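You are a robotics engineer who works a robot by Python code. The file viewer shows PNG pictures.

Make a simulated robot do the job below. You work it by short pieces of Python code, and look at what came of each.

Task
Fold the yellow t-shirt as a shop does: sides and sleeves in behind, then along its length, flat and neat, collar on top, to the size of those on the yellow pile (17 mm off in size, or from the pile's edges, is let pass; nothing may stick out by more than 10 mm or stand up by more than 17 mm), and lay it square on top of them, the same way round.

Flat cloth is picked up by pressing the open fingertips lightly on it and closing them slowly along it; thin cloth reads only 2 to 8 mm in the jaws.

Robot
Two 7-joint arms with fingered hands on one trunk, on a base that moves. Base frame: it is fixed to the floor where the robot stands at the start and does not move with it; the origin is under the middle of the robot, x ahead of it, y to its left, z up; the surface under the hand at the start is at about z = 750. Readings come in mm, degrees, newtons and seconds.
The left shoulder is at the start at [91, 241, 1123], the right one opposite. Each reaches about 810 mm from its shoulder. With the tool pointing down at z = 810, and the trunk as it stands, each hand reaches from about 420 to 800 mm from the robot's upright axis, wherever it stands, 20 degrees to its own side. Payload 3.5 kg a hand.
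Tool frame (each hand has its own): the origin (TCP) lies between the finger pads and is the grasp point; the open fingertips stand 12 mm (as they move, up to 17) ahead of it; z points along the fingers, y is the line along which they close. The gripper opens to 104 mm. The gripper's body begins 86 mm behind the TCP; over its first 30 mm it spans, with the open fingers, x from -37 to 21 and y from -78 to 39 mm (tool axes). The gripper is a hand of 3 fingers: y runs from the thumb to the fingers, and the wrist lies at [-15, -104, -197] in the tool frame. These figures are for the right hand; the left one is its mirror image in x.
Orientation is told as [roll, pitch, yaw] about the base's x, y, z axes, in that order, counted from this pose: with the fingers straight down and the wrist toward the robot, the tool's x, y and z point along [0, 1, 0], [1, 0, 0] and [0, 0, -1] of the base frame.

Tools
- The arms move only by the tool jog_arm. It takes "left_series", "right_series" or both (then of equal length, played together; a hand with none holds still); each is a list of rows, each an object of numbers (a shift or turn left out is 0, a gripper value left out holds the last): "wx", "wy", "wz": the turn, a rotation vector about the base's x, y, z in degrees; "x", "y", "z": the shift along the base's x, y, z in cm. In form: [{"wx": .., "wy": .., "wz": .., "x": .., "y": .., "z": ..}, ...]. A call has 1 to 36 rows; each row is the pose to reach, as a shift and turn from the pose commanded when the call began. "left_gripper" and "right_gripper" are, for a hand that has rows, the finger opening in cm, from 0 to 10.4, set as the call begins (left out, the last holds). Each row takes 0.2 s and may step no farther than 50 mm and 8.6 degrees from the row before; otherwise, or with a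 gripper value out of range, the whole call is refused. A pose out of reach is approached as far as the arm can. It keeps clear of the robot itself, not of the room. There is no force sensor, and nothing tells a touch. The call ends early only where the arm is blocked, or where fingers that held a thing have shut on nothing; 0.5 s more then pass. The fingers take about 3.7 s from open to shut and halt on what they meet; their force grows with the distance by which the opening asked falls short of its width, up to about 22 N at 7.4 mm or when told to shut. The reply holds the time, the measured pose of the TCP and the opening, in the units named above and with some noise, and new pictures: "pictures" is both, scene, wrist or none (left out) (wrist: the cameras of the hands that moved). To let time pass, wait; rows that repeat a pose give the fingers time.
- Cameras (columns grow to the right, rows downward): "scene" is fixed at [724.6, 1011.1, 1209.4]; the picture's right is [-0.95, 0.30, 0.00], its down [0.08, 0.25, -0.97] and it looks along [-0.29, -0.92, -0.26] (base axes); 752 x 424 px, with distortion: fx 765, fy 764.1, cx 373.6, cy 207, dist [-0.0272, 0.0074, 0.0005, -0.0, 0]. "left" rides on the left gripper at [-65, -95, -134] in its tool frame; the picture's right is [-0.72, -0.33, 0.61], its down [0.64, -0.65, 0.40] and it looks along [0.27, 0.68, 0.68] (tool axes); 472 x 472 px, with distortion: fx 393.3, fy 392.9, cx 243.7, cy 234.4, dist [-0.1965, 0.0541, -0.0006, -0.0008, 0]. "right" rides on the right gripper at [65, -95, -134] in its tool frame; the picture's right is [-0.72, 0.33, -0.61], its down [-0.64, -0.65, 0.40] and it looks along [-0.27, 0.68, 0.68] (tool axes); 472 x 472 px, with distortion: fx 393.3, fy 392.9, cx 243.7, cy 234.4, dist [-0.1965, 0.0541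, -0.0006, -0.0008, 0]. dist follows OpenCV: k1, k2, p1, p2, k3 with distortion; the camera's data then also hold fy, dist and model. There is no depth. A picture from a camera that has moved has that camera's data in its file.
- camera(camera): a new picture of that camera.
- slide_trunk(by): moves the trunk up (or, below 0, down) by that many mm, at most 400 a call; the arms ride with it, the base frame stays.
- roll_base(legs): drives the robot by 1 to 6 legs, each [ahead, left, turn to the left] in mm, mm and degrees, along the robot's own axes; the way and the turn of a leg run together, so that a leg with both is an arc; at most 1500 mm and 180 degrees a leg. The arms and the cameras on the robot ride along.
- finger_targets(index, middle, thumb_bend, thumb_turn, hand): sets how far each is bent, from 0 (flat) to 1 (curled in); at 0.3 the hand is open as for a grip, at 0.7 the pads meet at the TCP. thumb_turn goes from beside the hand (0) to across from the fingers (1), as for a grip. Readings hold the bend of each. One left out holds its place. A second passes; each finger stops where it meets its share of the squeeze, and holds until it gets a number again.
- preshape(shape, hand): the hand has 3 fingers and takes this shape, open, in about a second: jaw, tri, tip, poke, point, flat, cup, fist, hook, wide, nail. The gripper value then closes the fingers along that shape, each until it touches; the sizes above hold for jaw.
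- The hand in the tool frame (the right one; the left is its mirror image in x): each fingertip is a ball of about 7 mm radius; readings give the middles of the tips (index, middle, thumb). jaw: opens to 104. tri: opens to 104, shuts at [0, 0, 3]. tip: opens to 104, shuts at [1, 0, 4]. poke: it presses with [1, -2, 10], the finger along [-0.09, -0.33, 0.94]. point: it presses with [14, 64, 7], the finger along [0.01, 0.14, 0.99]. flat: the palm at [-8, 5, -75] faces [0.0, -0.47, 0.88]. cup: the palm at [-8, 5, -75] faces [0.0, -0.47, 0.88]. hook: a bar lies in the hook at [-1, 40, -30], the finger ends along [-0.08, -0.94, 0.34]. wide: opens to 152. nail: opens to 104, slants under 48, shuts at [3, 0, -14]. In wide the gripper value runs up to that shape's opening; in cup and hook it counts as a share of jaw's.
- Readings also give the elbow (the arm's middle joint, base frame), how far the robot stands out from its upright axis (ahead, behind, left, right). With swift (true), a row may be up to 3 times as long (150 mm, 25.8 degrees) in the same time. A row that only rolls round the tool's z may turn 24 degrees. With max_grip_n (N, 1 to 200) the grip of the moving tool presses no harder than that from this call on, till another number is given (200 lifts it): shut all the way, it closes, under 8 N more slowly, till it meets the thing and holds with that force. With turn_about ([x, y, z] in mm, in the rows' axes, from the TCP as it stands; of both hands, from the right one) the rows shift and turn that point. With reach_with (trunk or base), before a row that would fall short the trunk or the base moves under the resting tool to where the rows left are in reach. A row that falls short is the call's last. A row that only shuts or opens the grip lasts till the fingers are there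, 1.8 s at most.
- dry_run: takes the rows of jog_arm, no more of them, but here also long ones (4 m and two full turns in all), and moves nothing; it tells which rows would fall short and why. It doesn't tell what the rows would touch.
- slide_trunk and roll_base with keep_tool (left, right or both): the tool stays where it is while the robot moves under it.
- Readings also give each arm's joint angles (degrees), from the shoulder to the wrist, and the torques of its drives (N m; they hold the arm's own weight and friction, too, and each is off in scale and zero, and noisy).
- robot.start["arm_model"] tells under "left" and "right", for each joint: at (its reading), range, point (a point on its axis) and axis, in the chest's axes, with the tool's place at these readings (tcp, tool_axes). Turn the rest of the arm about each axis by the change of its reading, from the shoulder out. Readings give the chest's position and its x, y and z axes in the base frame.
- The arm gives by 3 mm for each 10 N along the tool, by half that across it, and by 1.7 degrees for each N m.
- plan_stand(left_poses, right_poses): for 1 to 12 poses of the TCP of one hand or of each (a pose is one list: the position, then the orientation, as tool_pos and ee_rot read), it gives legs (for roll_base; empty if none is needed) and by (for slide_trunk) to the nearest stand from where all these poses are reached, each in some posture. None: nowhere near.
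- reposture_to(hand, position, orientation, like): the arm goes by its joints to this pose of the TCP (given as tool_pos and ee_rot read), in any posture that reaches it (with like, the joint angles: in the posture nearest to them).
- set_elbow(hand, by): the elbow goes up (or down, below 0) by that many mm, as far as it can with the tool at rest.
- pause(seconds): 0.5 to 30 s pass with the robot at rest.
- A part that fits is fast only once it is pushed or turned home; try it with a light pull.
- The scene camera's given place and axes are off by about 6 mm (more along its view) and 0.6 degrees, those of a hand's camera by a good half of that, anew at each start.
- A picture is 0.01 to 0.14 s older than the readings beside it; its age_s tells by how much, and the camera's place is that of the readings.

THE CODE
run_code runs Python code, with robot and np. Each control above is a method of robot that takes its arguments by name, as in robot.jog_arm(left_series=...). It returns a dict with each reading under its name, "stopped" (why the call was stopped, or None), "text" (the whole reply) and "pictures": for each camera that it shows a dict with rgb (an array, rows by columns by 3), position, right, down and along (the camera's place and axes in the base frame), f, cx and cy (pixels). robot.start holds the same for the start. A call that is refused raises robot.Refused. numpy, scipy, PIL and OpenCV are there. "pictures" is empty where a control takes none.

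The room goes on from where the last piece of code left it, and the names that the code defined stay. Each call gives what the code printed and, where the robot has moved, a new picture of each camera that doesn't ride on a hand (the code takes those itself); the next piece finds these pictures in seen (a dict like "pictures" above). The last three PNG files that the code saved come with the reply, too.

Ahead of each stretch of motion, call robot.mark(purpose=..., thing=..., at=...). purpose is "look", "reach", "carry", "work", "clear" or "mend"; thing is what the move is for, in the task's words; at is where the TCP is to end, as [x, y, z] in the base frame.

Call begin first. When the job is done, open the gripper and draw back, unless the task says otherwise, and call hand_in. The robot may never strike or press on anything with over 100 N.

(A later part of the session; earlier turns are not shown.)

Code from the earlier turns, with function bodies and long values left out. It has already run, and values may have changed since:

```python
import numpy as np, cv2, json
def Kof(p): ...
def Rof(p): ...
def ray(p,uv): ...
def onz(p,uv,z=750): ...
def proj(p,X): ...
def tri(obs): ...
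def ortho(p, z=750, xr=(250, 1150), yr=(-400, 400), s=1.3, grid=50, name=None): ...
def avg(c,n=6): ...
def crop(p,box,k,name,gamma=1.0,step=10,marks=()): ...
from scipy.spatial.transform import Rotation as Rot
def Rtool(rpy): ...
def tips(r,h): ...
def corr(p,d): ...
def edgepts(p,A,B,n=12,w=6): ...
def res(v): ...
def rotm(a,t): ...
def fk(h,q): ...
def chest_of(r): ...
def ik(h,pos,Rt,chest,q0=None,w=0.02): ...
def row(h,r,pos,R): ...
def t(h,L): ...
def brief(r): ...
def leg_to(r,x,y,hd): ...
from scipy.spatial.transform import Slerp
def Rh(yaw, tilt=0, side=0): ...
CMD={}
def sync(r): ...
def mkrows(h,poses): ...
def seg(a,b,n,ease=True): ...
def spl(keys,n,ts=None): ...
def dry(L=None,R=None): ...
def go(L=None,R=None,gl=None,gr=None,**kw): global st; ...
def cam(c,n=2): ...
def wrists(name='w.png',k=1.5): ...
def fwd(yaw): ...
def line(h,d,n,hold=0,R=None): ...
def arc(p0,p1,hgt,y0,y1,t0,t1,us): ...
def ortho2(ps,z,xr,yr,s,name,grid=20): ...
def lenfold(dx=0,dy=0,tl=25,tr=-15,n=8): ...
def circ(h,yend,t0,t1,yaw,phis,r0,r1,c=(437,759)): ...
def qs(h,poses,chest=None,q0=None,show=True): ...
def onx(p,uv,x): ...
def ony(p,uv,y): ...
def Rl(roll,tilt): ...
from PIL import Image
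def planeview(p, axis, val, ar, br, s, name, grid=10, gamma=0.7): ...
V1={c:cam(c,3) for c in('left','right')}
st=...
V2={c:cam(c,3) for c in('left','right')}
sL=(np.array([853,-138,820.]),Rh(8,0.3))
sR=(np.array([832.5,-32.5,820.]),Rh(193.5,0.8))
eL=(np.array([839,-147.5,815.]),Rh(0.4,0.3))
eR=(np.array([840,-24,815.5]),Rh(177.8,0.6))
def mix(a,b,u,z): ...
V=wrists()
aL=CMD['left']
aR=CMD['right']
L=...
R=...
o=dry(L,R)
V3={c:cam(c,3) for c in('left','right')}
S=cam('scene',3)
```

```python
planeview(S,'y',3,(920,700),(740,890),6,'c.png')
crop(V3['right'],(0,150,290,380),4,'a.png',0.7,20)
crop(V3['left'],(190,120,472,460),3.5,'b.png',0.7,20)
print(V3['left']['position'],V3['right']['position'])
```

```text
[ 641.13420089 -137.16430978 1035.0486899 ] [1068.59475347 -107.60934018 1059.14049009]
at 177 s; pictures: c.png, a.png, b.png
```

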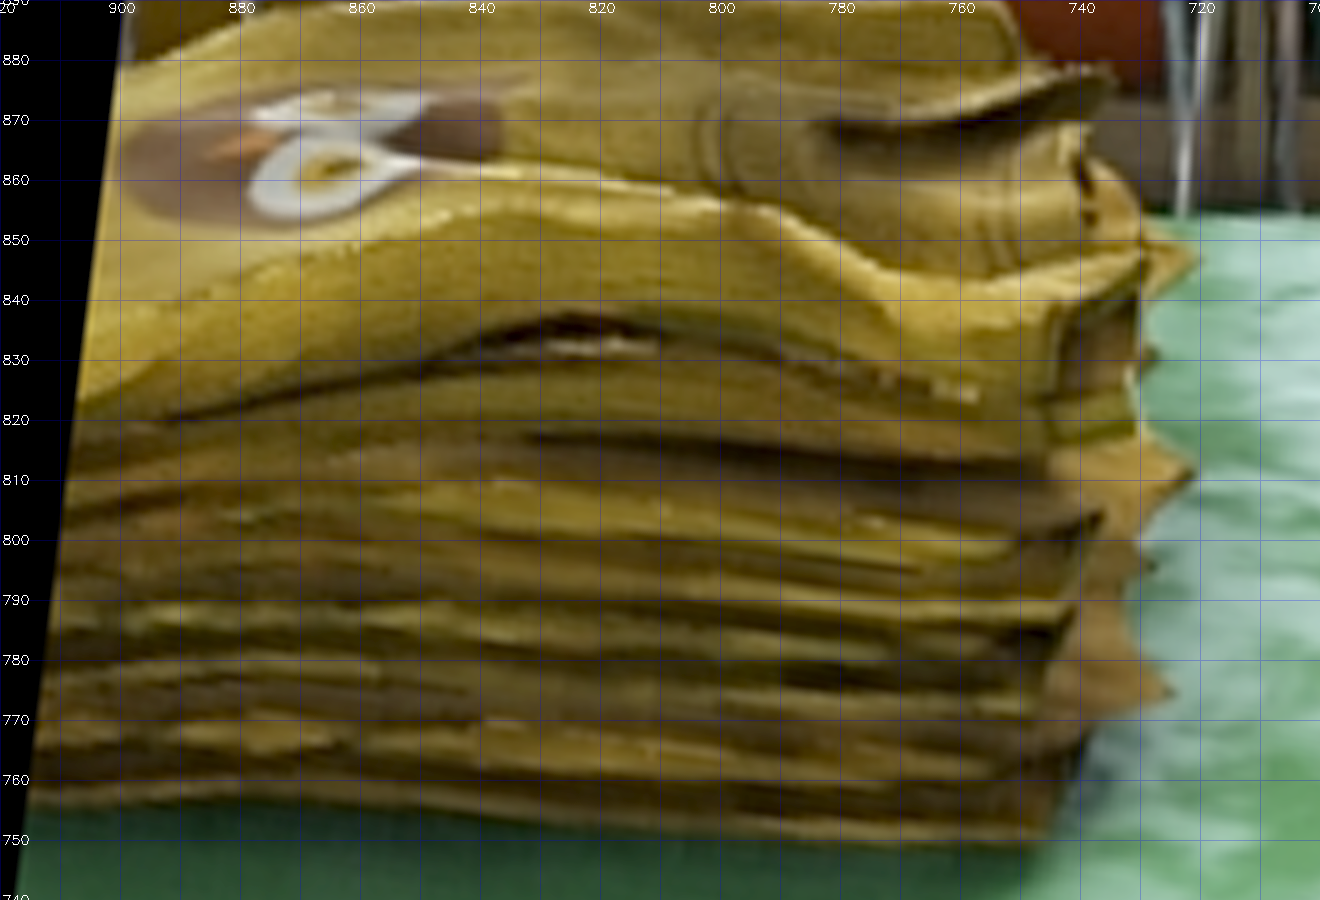

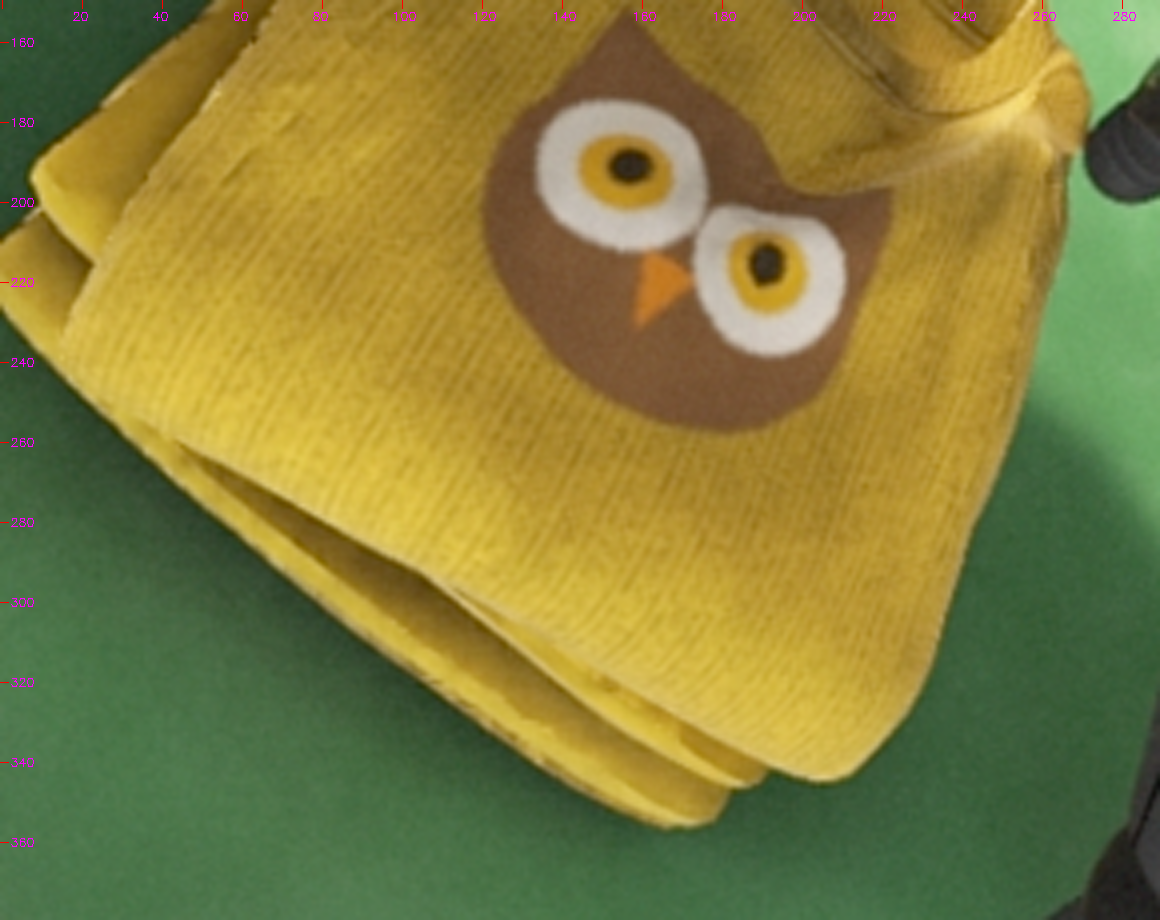

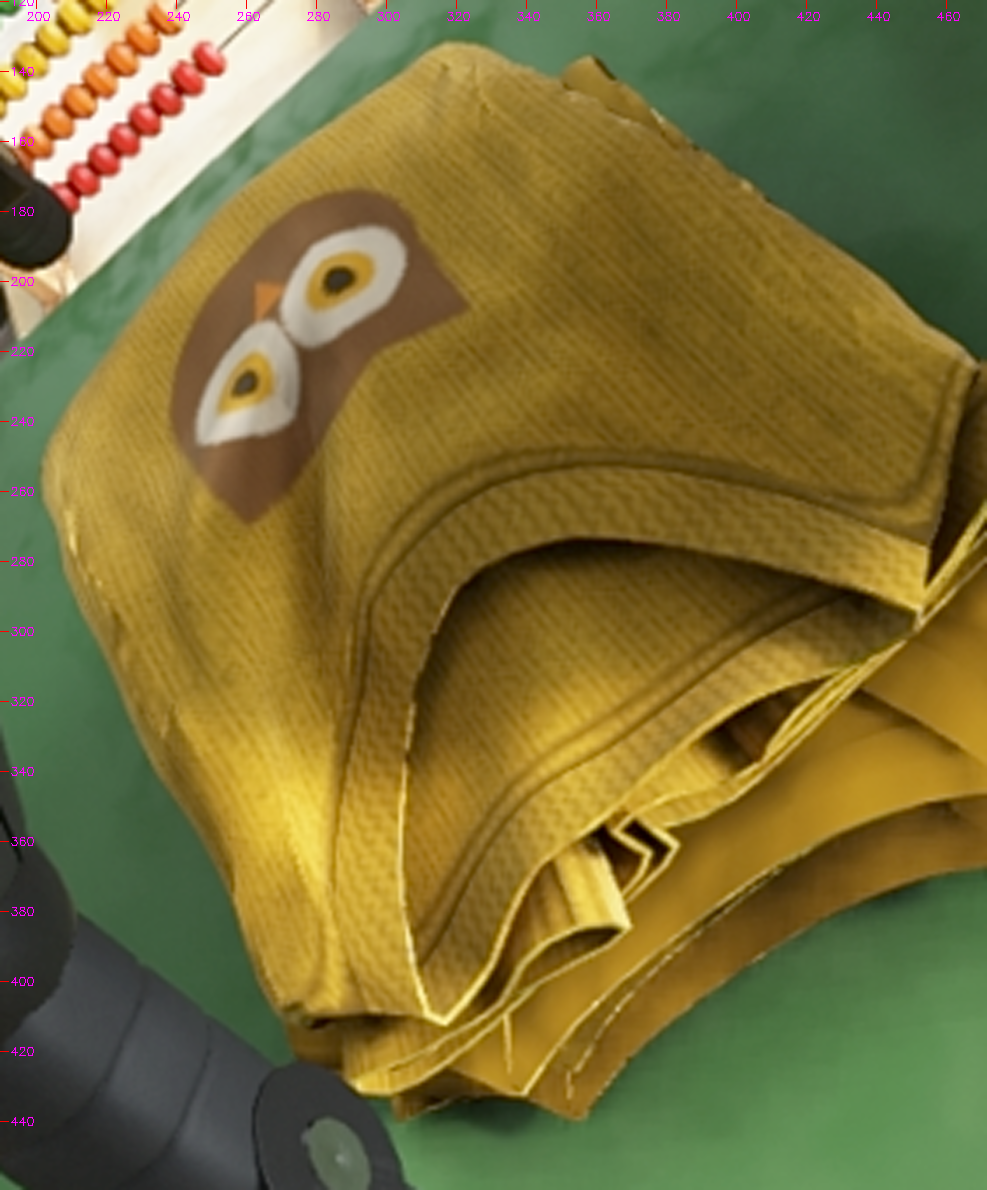

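```python
def straddle(f,t,z,tilt=0.):
    f=np.array(f,float); t=np.array(t,float); d=f-t; yaw=np.degrees(np.arctan2(d[1],d[0]))
    return (np.r_[(f+t)/2,z],Rh(yaw,tilt)),np.linalg.norm(d),yaw
p0,d0,y0=straddle((919,24.5),(971.5,-127),803.5); p1,d1,y1=straddle((919,-0.5),(951,-157),803.5)
print(d0,y0,d1,y1,p0[0],p1[0])
aR=CMD['right']
R=spl([aR,(p0[0]+np.array([4,1,62]),Rh(y0+6)),(p0[0]+np.array([0,0,30]),p0[1]),p0],16,ts=[0,9.5,12.5,16])
o=dry(None,R+seg(p0,p1,6))
if 'every row' in o['text']:
    robot.mark(purpose='reach',thing='yellow t-shirt',at=p0[0].round(0).tolist())
    go(None,R,gr=146)
V=wrists()
S=cam('scene',3); crop(S,(0,200,220,400),5,'s.png',0.7,20)
ortho2([V['left'],V['right']],815,(720,1000),(-200,40),3.0,'a.png')
```

```text
160.33870399875383 109.11297373367331 159.7380668469479 101.55613750041931 [945.25 -51.25 803.5 ] [935.   -78.75 803.5 ]
every row is in reach
right fingertips at the last pose, as now bent (base frame): [[914.0, -6.0, 812.0], [931.0, -1.0, 811.0], [951.0, -155.0, 813.0]]
t 180.2; stopped None; left_tool_pos [744.7, -75.7, 917.7]; left_ee_rot [-0.2, -5.8, 0.2]; left_opening 139.8; right_tool_pos [945.8, -51.2, 802.8]; right_ee_rot [0.2, -0.1, 109.0]; right_opening 147.6; robot x, y, heading [860.2, -565.6, 90.8]; chest position [856.0, -495.1, 1127.4]; 
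  right err [ 0.5  0.  -0.7] tips [[914.1, 21.6, 814.7], [930.8, 28.3, 814.1], [972.8, -128.2, 815.5]] tool [[6.3, 79.2, -11.7], [-11.7, 80.1, -11.2], [-0.4, -81.6, -12.8]] q [77.1, 38.6, -85.6, 114.3, 35.5, -69.0, 64.1]
at 180 s; pictures: scene, w.png, s.png, a.png
```

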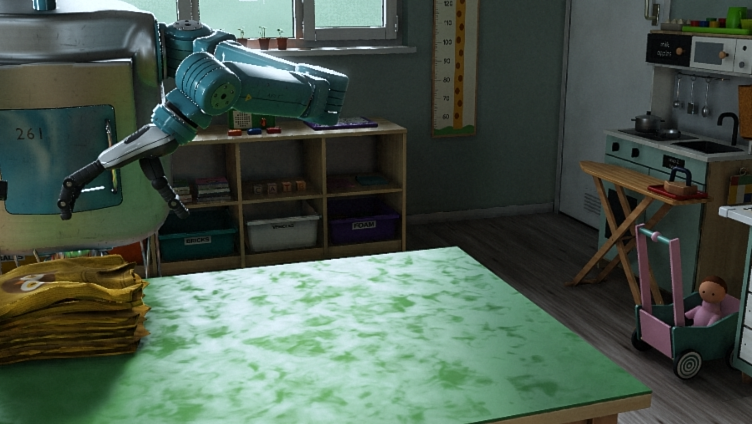

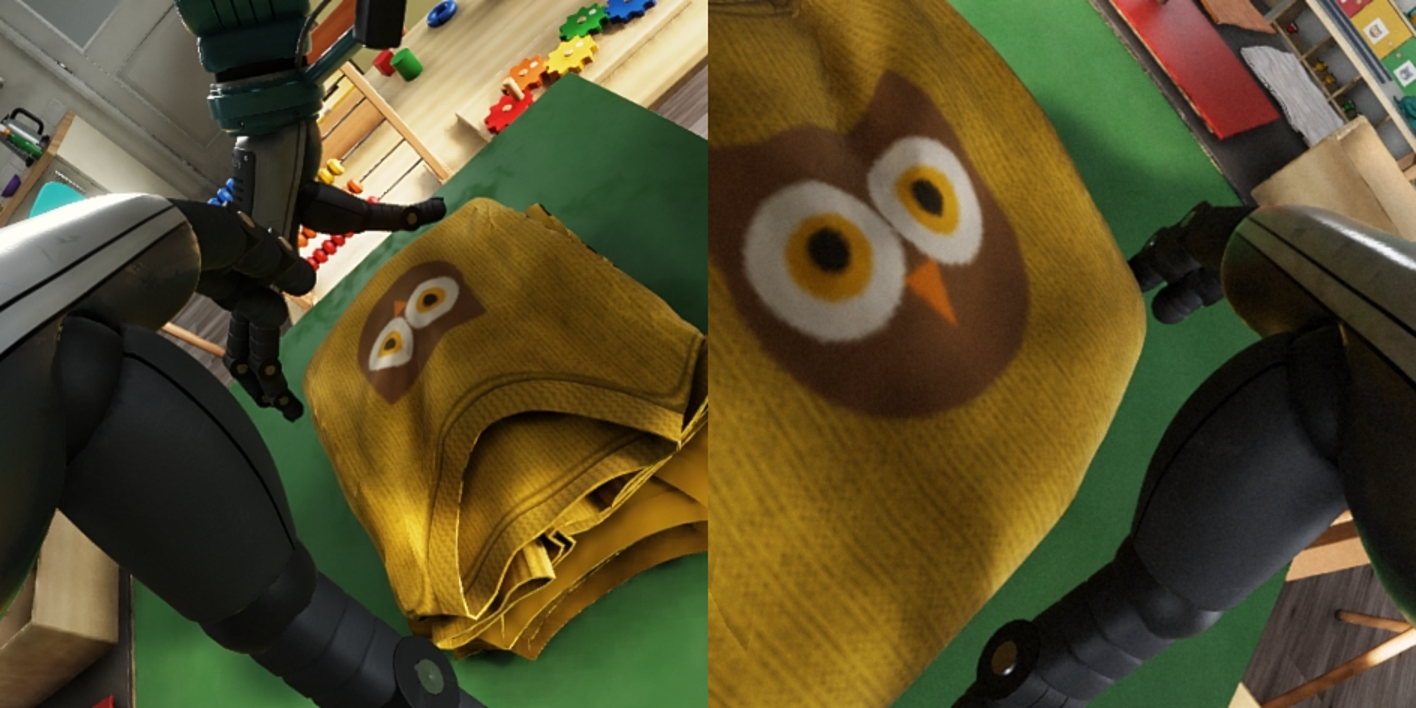

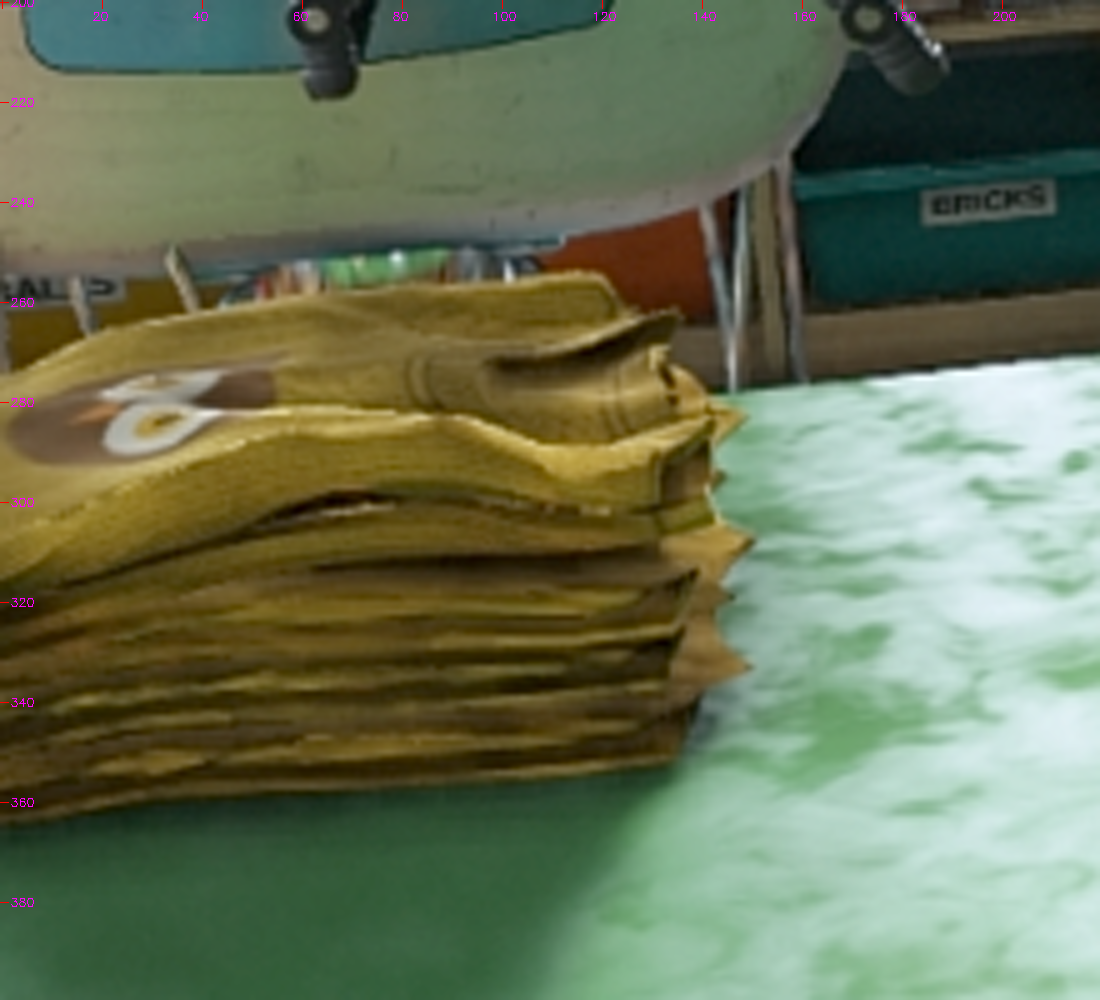

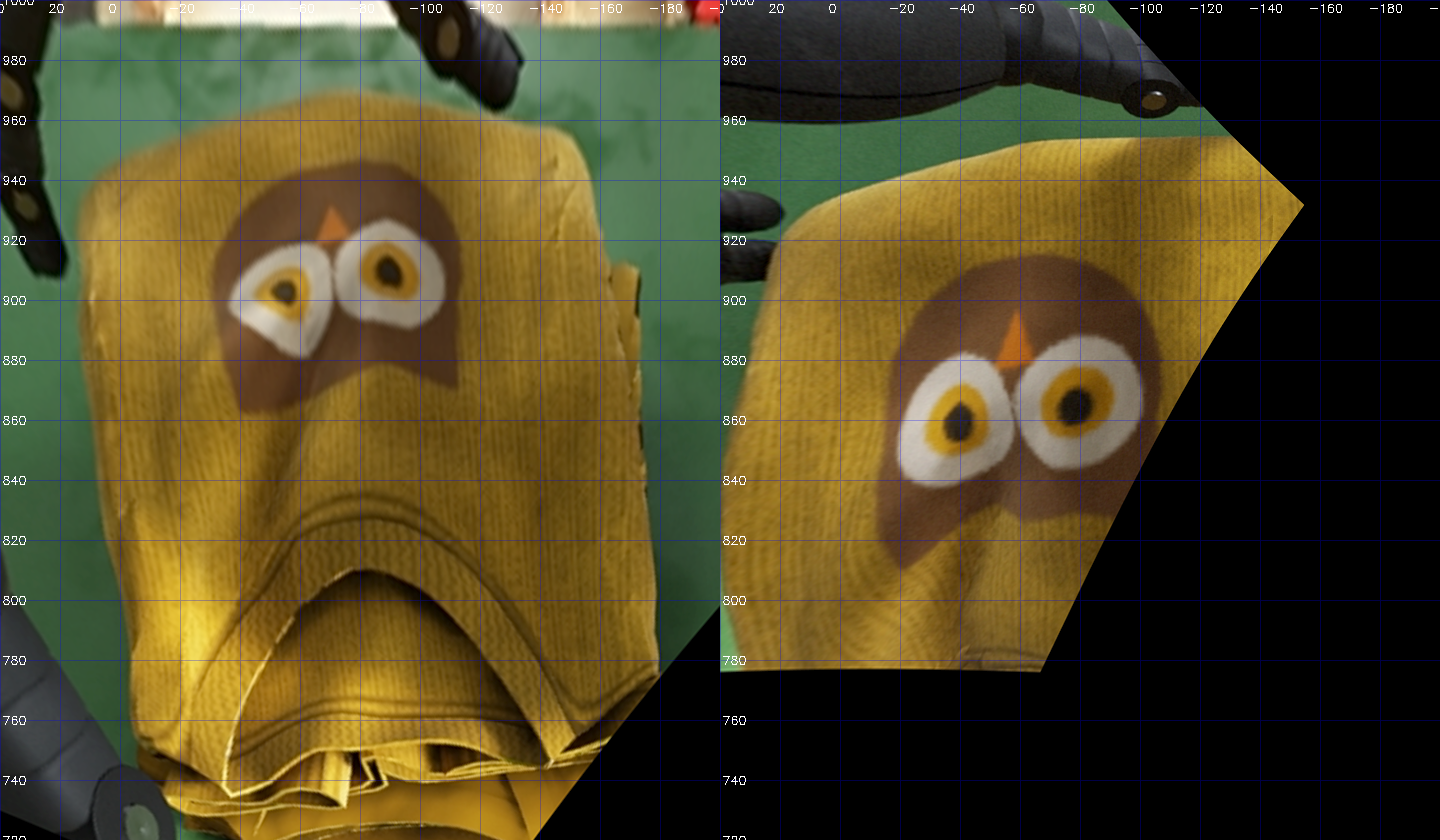

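```python
p1,d1,y1=straddle((919,0),(951.5,-157),803.0)
R=seg(CMD['right'],p1,7)
robot.mark(purpose='work',thing='yellow t-shirt',at=p1[0].round(0).tolist())
go(None,R)
V=wrists()
S=cam('scene',3); crop(S,(0,200,220,400),5,'s.png',0.7,20)
ortho2([V['left'],V['right']],815,(720,1000),(-200,40),3.0,'a.png')
```

```text
t 182.1; stopped None; left_tool_pos [744.8, -75.7, 917.6]; left_ee_rot [-0.2, -5.8, 0.1]; left_opening 139.8; right_tool_pos [935.9, -77.8, 802.8]; right_ee_rot [0.0, -0.1, 101.7]; right_opening 147.6; robot x, y, heading [860.2, -565.6, 90.8]; chest position [856.0, -495.3, 1128.1]; 
  right err [ 0.6  0.7 -0.2] tips [[913.7, -1.5, 814.6], [931.1, 3.0, 814.1], [952.8, -157.6, 815.5]] tool [[6.3, 79.2, -11.7], [-11.7, 80.1, -11.2], [-0.4, -81.6, -12.8]] q [75.6, 35.8, -86.5, 119.4, 30.3, -79.3, 75.5]
at 182 s; pictures: scene, w.png, s.png, a.png
```

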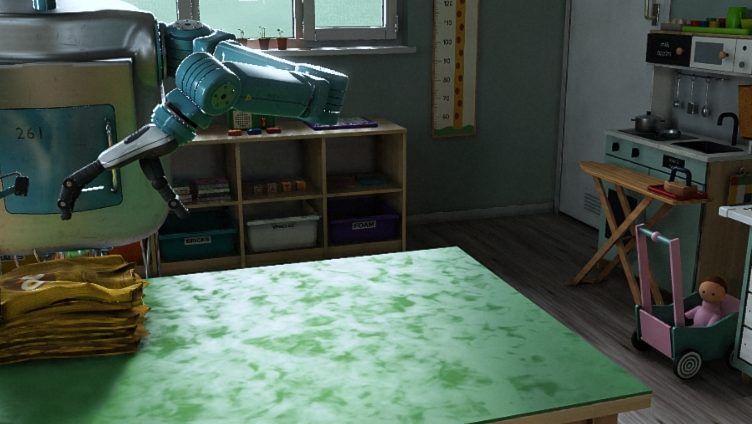

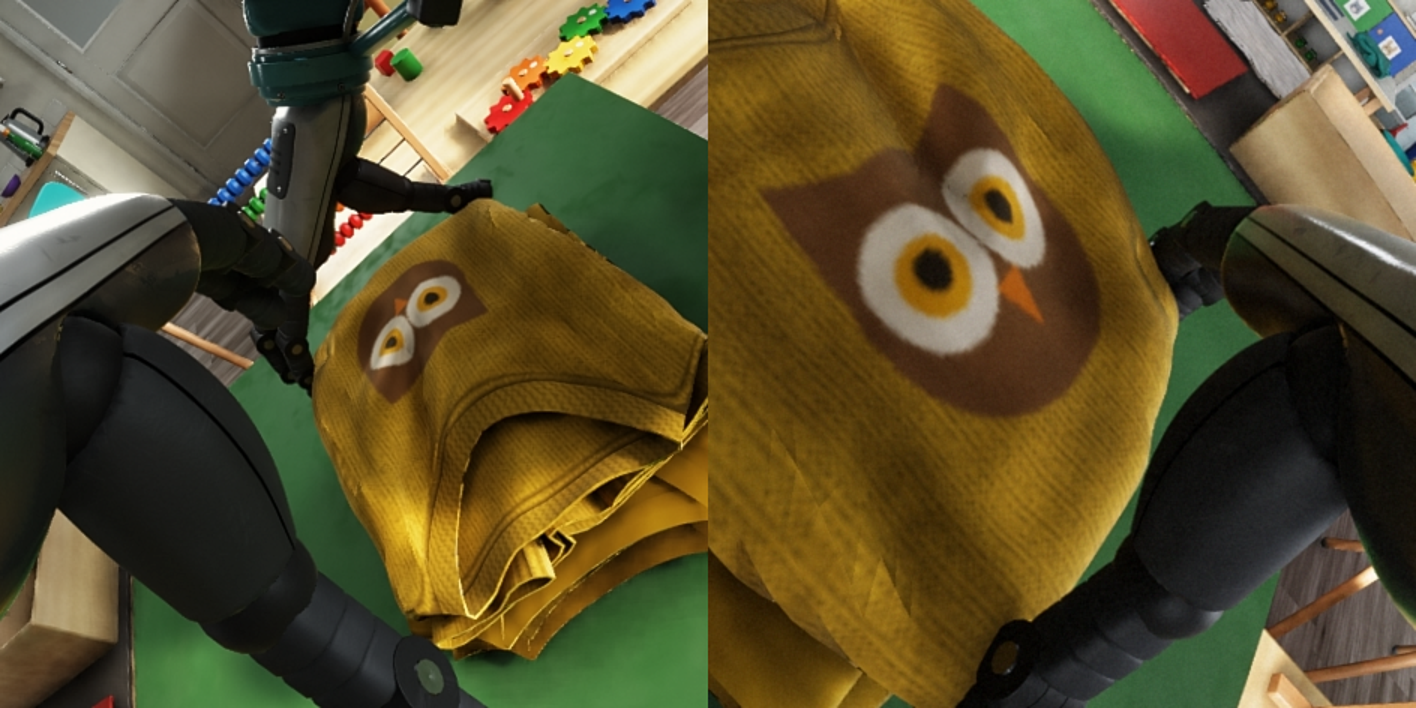

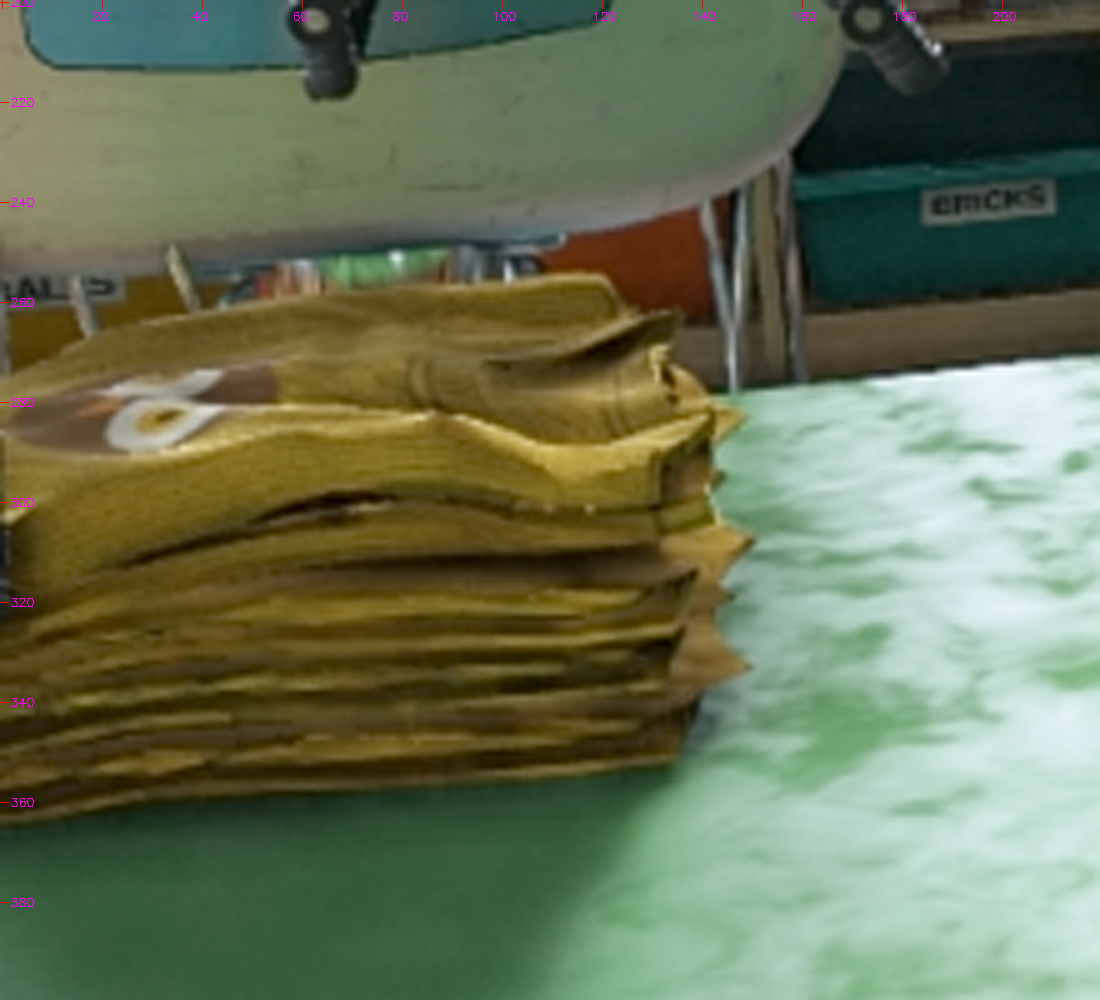

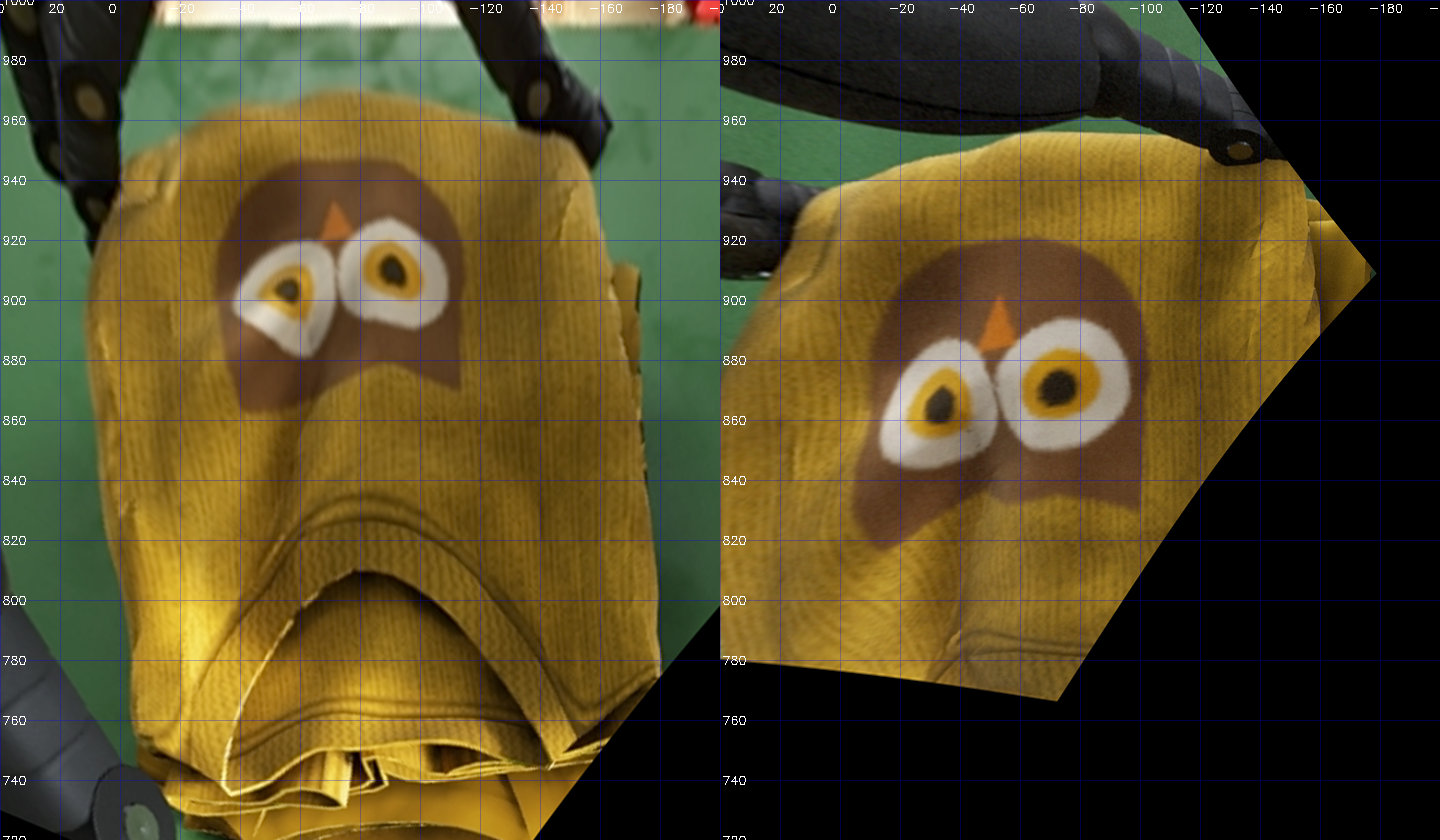

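```python
aR=CMD['right']
def pinch_path(yaw,tilt,T):
    Rp=Rh(yaw,tilt); d=np.array([np.cos(np.radians(yaw)),np.sin(np.radians(yaw)),0])
    keys=[aR,(aR[0]+np.array([8,14,14]),Rh(106)),(aR[0]+np.array([25,14,62]),Rh(112,6)),(np.array([1000,-110,868.]),Rh(yaw-18,tilt-20)),(T-42*d+np.array([0,0,6]),Rp)]
    return spl(keys,19,ts=[0,2,5,12.5,19]),Rp,d
T=np.array([936,-124,823.])
for yaw,tilt in((160,55),(170,55),(150,55)):
    R,Rp,d=pinch_path(yaw,tilt,T)
    R2=R+seg(R[-1],(T,Rp),4)+seg((T,Rp),(T+np.array([-14,-18,35]),Rh(yaw-6,tilt)),4)
    print(yaw,tilt); 
    try: o=dry(None,R2)
    except Exception as e: print(e)
```

```text
160 55
every row is in reach
right fingertips at the last pose, as now bent (base frame): [[888.0, -132.0, 929.0], [894.0, -116.0, 930.0], [974.0, -167.0, 799.0]]
170 55
every row is in reach
right fingertips at the last pose, as now bent (base frame): [[887.0, -138.0, 929.0], [890.0, -121.0, 930.0], [977.0, -158.0, 799.0]]
150 55
every row is in reach
right fingertips at the last pose, as now bent (base frame): [[890.0, -126.0, 929.0], [899.0, -111.0, 930.0], [969.0, -175.0, 799.0]]
at 182 s; pictures: scene
```

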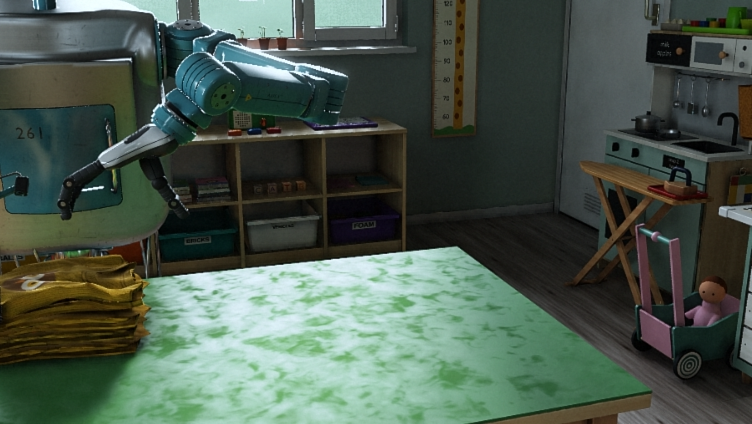

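```python
# abacus top corners seen from two left-camera places
A1=V1['left']; A2=V3['left']; A3=V2['left']
print('abacus near top',tri([(A1,(405/1.5,147/1.5)),(A2,(337/1.5,57/1.5))]))
print('abacus foot',tri([(A1,(505/1.5,262/1.5)),(A2,(447/1.5,180/1.5)),(A3,(470/1.5,192/1.5))]))
R,Rp,d=pinch_path(160,55,T)
Q=qs('right',R,show=False); cp,cR=chest_of(st)
for q in Q[::3]+[Q[-1]]:
    o=fk('right',q); print(q.round(),[ (cp+cR@np.array(x)).round().tolist() for x in (o[2][3],o[2][5])])
print(st['right_elbow'])
```

```text
abacus near top (array([1425.11025653, -157.16847058,  798.33533856]), [1.5, 1.5])
abacus foot (array([1165.11128893, -161.30217172,  705.03675525]), [7.1, 13.4, 11.1])
[ 76.  36. -86. 119.  32. -78.  73.] [[1248.0, -233.0, 1016.0], [976.0, -170.0, 1003.0]]
[ 80.  41. -84. 122.  36. -73.  67.] [[1271.0, -240.0, 1036.0], [1001.0, -167.0, 1032.0]]
[ 79.  53. -83. 129.  32. -59.  60.] [[1317.0, -279.0, 1048.0], [1054.0, -185.0, 1037.0]]
[ 70.  69. -83. 132.  20. -27.  55.] [[1366.0, -351.0, 1056.0], [1129.0, -213.0, 1000.0]]
[ 47.  74. -67. 126.   7.   1.  54.] [[1377.0, -394.0, 1042.0], [1176.0, -220.0, 956.0]]
[ 36.  69. -60. 117.   8.  21.  46.] [[1368.0, -400.0, 1011.0], [1191.0, -211.0, 903.0]]
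[ 35.  62. -62. 107.   5.  34.  43.] [[1351.0, -392.0, 981.0], [1189.0, -200.0, 857.0]]
[ 35.  62. -62. 107.   5.  34.  43.] [[1351.0, -392.0, 981.0], [1189.0, -200.0, 857.0]]
[1246.0, -234.0, 1012.0]
at 182 s; pictures: none, as the robot has not moved
```

```python
robot.mark(purpose='mend',thing='yellow t-shirt',at=[975,-138,829])
go(None,R[:5])
go(None,R[5:],gr=50)
V=wrists()
crop(cam('right',3),(130,130,400,420),4,'a.png',0.7,20)
```

```text
t 183.6; stopped None; left_tool_pos [744.5, -75.7, 917.5]; left_ee_rot [-0.2, -5.8, 0.2]; left_opening 139.8; right_tool_pos [956.5, -64.7, 859.1]; right_ee_rot [0.1, -4.5, 110.5]; right_opening 147.6; robot x, y, heading [860.2, -565.6, 90.8]; chest position [855.8, -495.3, 1128.1]; 
  right err [ 0.3 -0.2 -0.1] tips [[923.3, 6.2, 877.0], [939.8, 13.4, 876.5], [985.7, -141.7, 865.5]] tool [[6.3, 79.2, -11.7], [-11.7, 80.1, -11.2], [-0.4, -81.6, -12.8]] q [80.4, 44.2, -82.2, 124.6, 37.0, -72.3, 64.5]
t 186.8; stopped None; left_tool_pos [744.7, -75.8, 917.8]; left_ee_rot [-0.2, -5.8, 0.1]; left_opening 139.8; right_tool_pos [976.4, -138.7, 828.8]; right_ee_rot [-0.1, -55.1, 160.2]; right_opening 49.6; robot x, y, heading [860.2, -565.6, 90.8]; chest position [856.0, -495.5, 1128.2]; 
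  right err [ 0.9 -0.3 -0.2] tips [[954.2, -137.1, 852.2], [959.7, -120.9, 851.8], [991.5, -144.1, 800.6]] tool [[6.0, 31.5, 4.2], [-11.1, 31.3, 4.7], [0.0, -32.3, 3.0]] q [30.3, 61.3, -56.2, 106.5, 0.0, 34.9, 47.0]
at 187 s; pictures: scene, w.png, a.png
```

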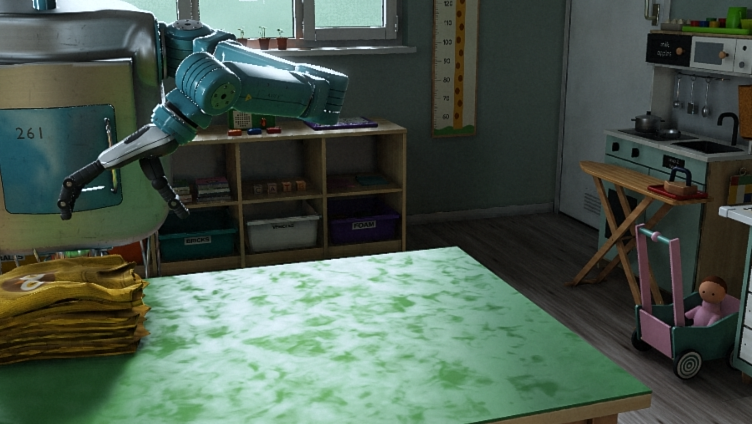

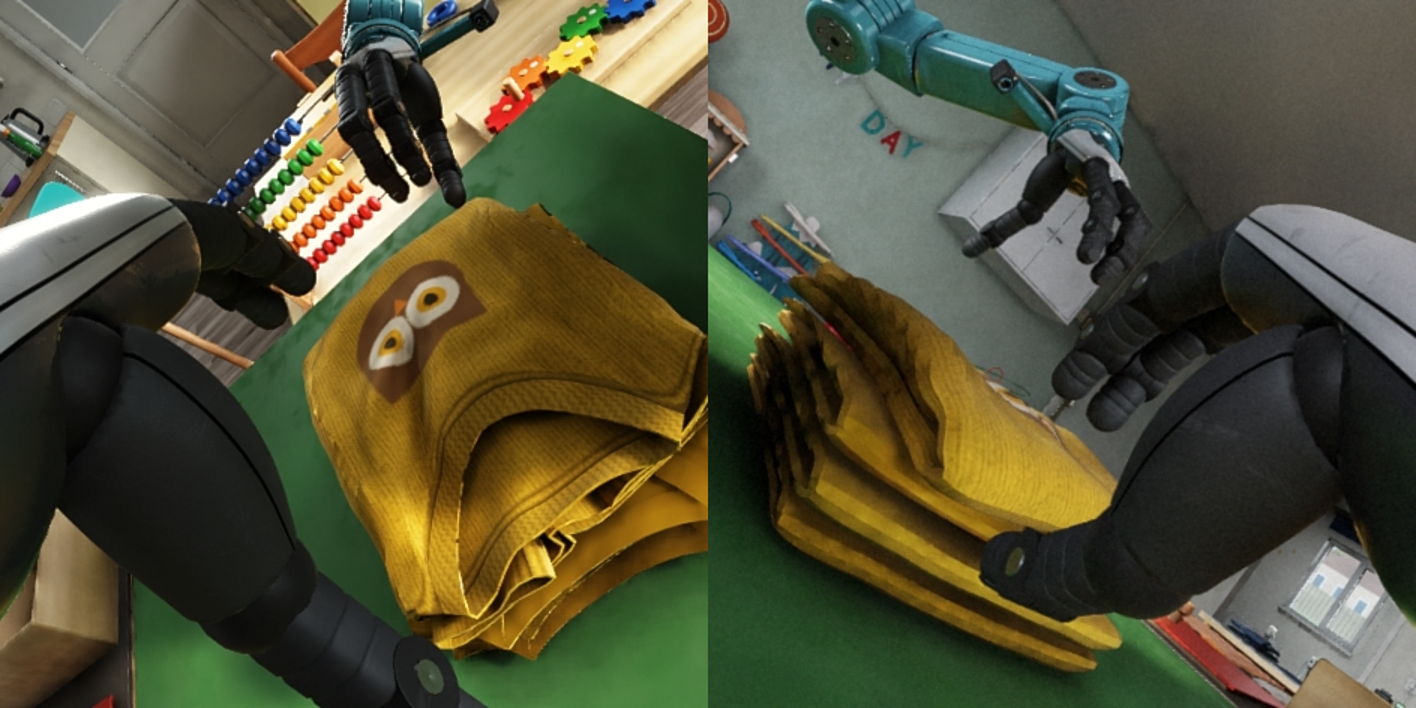

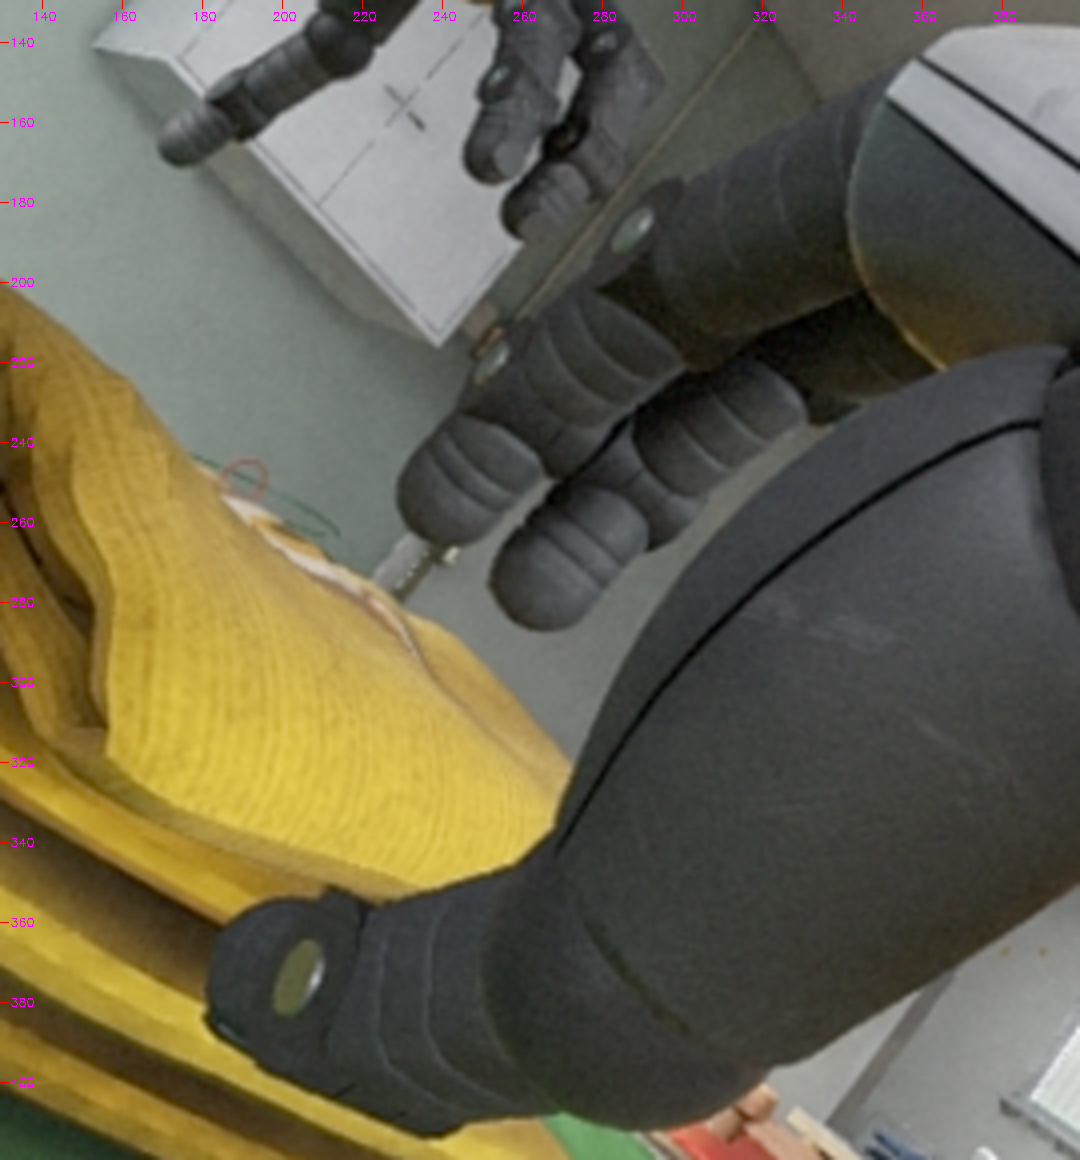

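```python
V4={c:cam(c,4) for c in('left','right')}
print(V4['right']['position'])
planeview(V4['right'],'x',948,(-220,10),(745,880),6,'a.png')
crop(V4['right'],(10,150,290,460),4,'b.png',0.6,20)
print('packet near corner',tri([(V4['right'],(156,316)),(V3['right'],(16,239))]))
print('pile near corner',tri([(V4['right'],(79,288)),(V3['right'],(8,194))]))
```

```text
[1107.72284742 -252.98138207  829.22270757]
packet near corner (array([ 953.07514903, -149.96040737,  805.27218775]), [1.8, 1.8])
pile near corner (array([ 924.94838748, -177.93409057,  791.69007572]), [0.5, 0.5])
at 187 s; pictures: a.png, b.png
```

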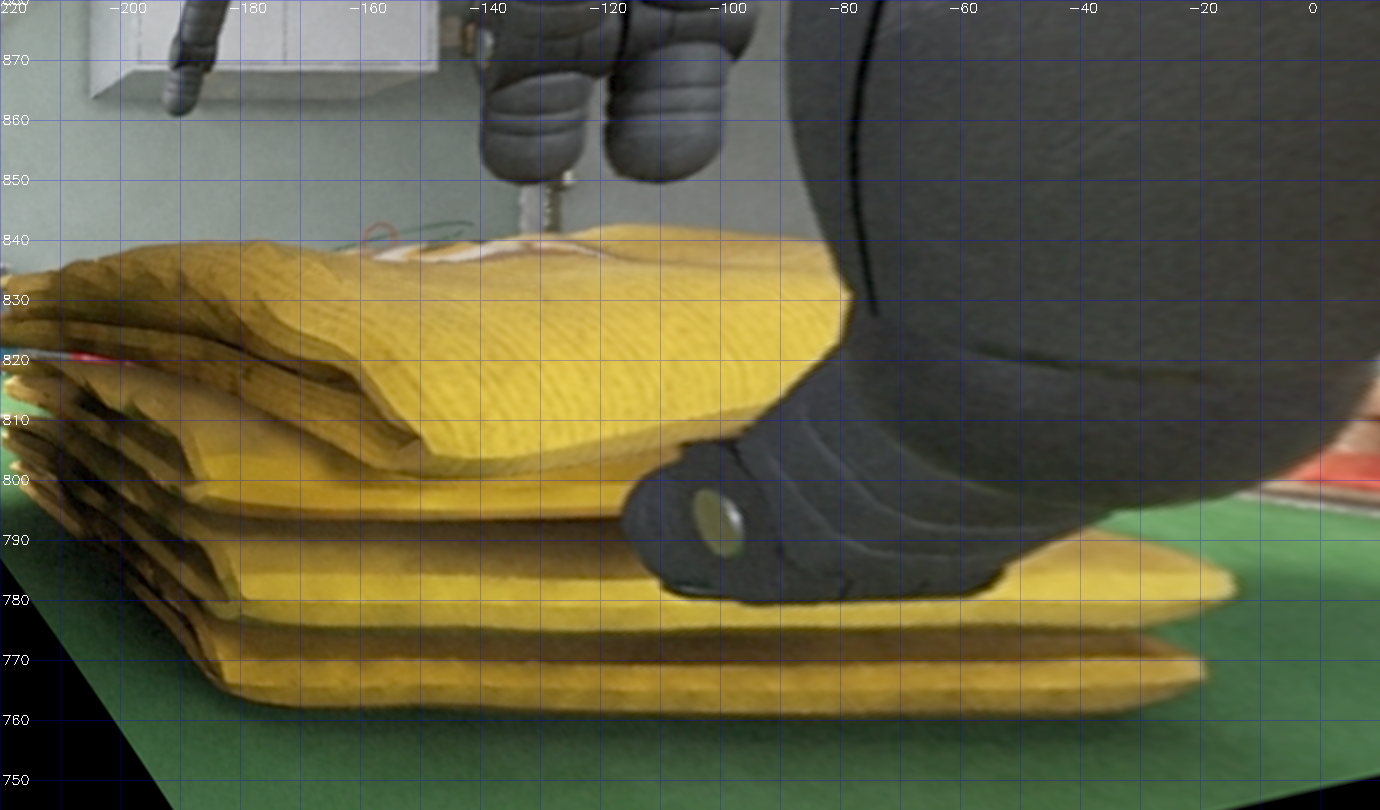

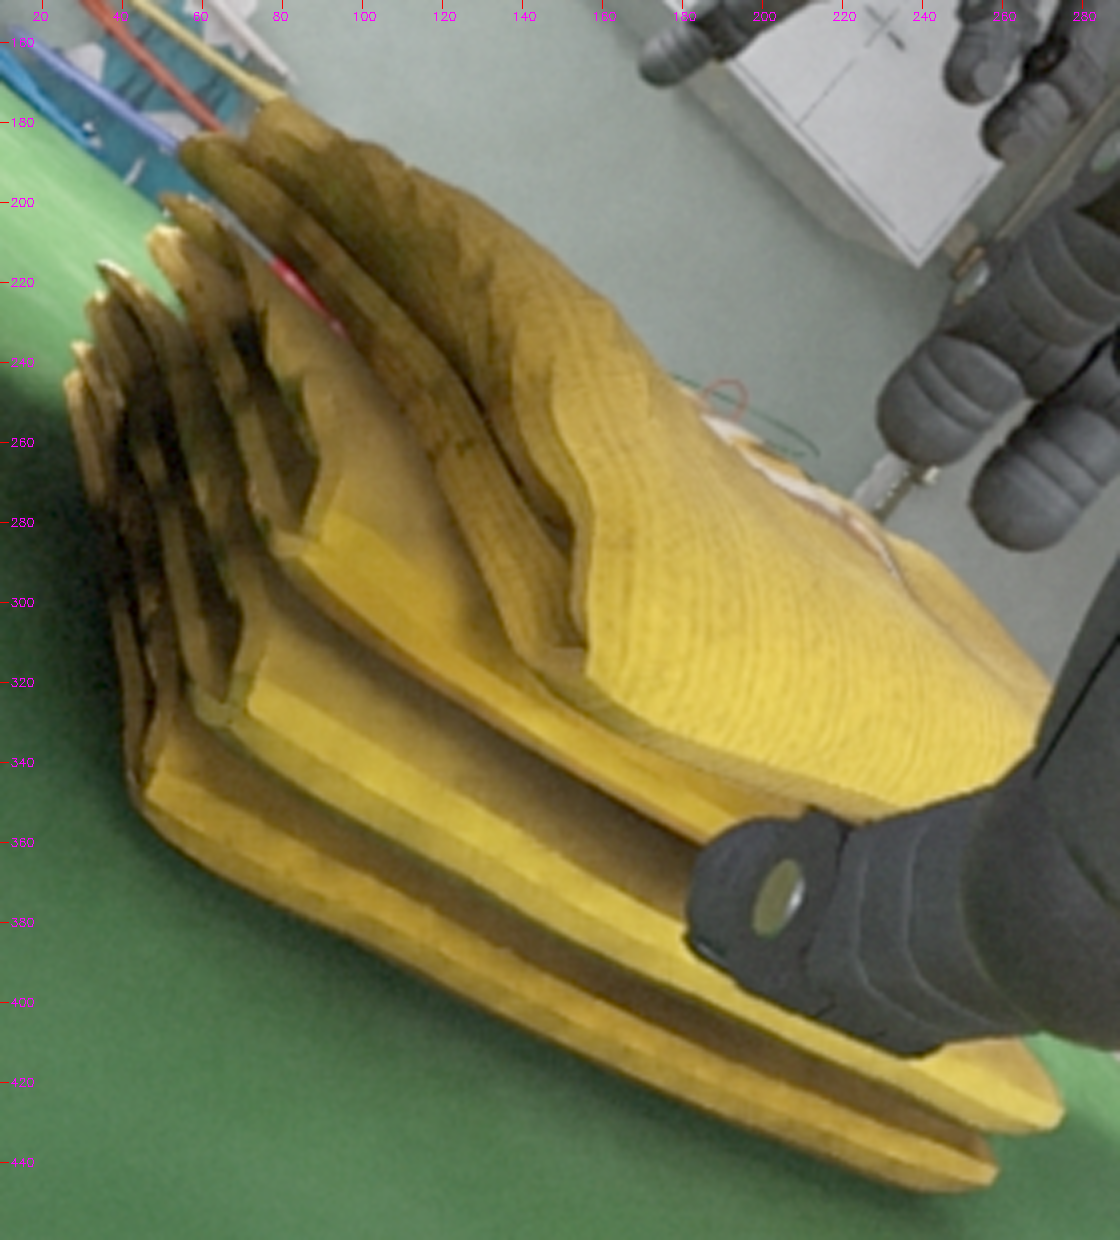

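```python
T=np.array([933.5,-122,820.]); Rp=Rh(160,55)
robot.mark(purpose='reach',thing='yellow t-shirt',at=T.tolist())
R=spl([CMD['right'],(np.array([958,-131.5,820.5]),Rp),(T,Rp)],6,ts=[0,2.5,6])
go(None,R)
V=wrists()
crop(cam('right',3),(100,170,380,450),4,'a.png',0.6,20)
```

```text
t 188.3; stopped None; left_tool_pos [744.7, -75.7, 917.7]; left_ee_rot [-0.2, -5.8, 0.1]; left_opening 139.8; right_tool_pos [934.7, -121.8, 820.3]; right_ee_rot [0.0, -55.0, 160.2]; right_opening 49.6; robot x, y, heading [860.2, -565.6, 90.8]; chest position [856.0, -495.4, 1128.2]; 
  right err [1.2 0.2 0.3] tips [[912.4, -120.2, 843.7], [917.9, -104.0, 843.2], [949.8, -127.2, 792.1]] tool [[6.0, 31.5, 4.2], [-11.1, 31.3, 4.7], [0.0, -32.3, 3.0]] q [34.9, 53.9, -59.7, 103.8, -3.3, 29.9, 48.8]
at 188 s; pictures: scene, w.png, a.png
```

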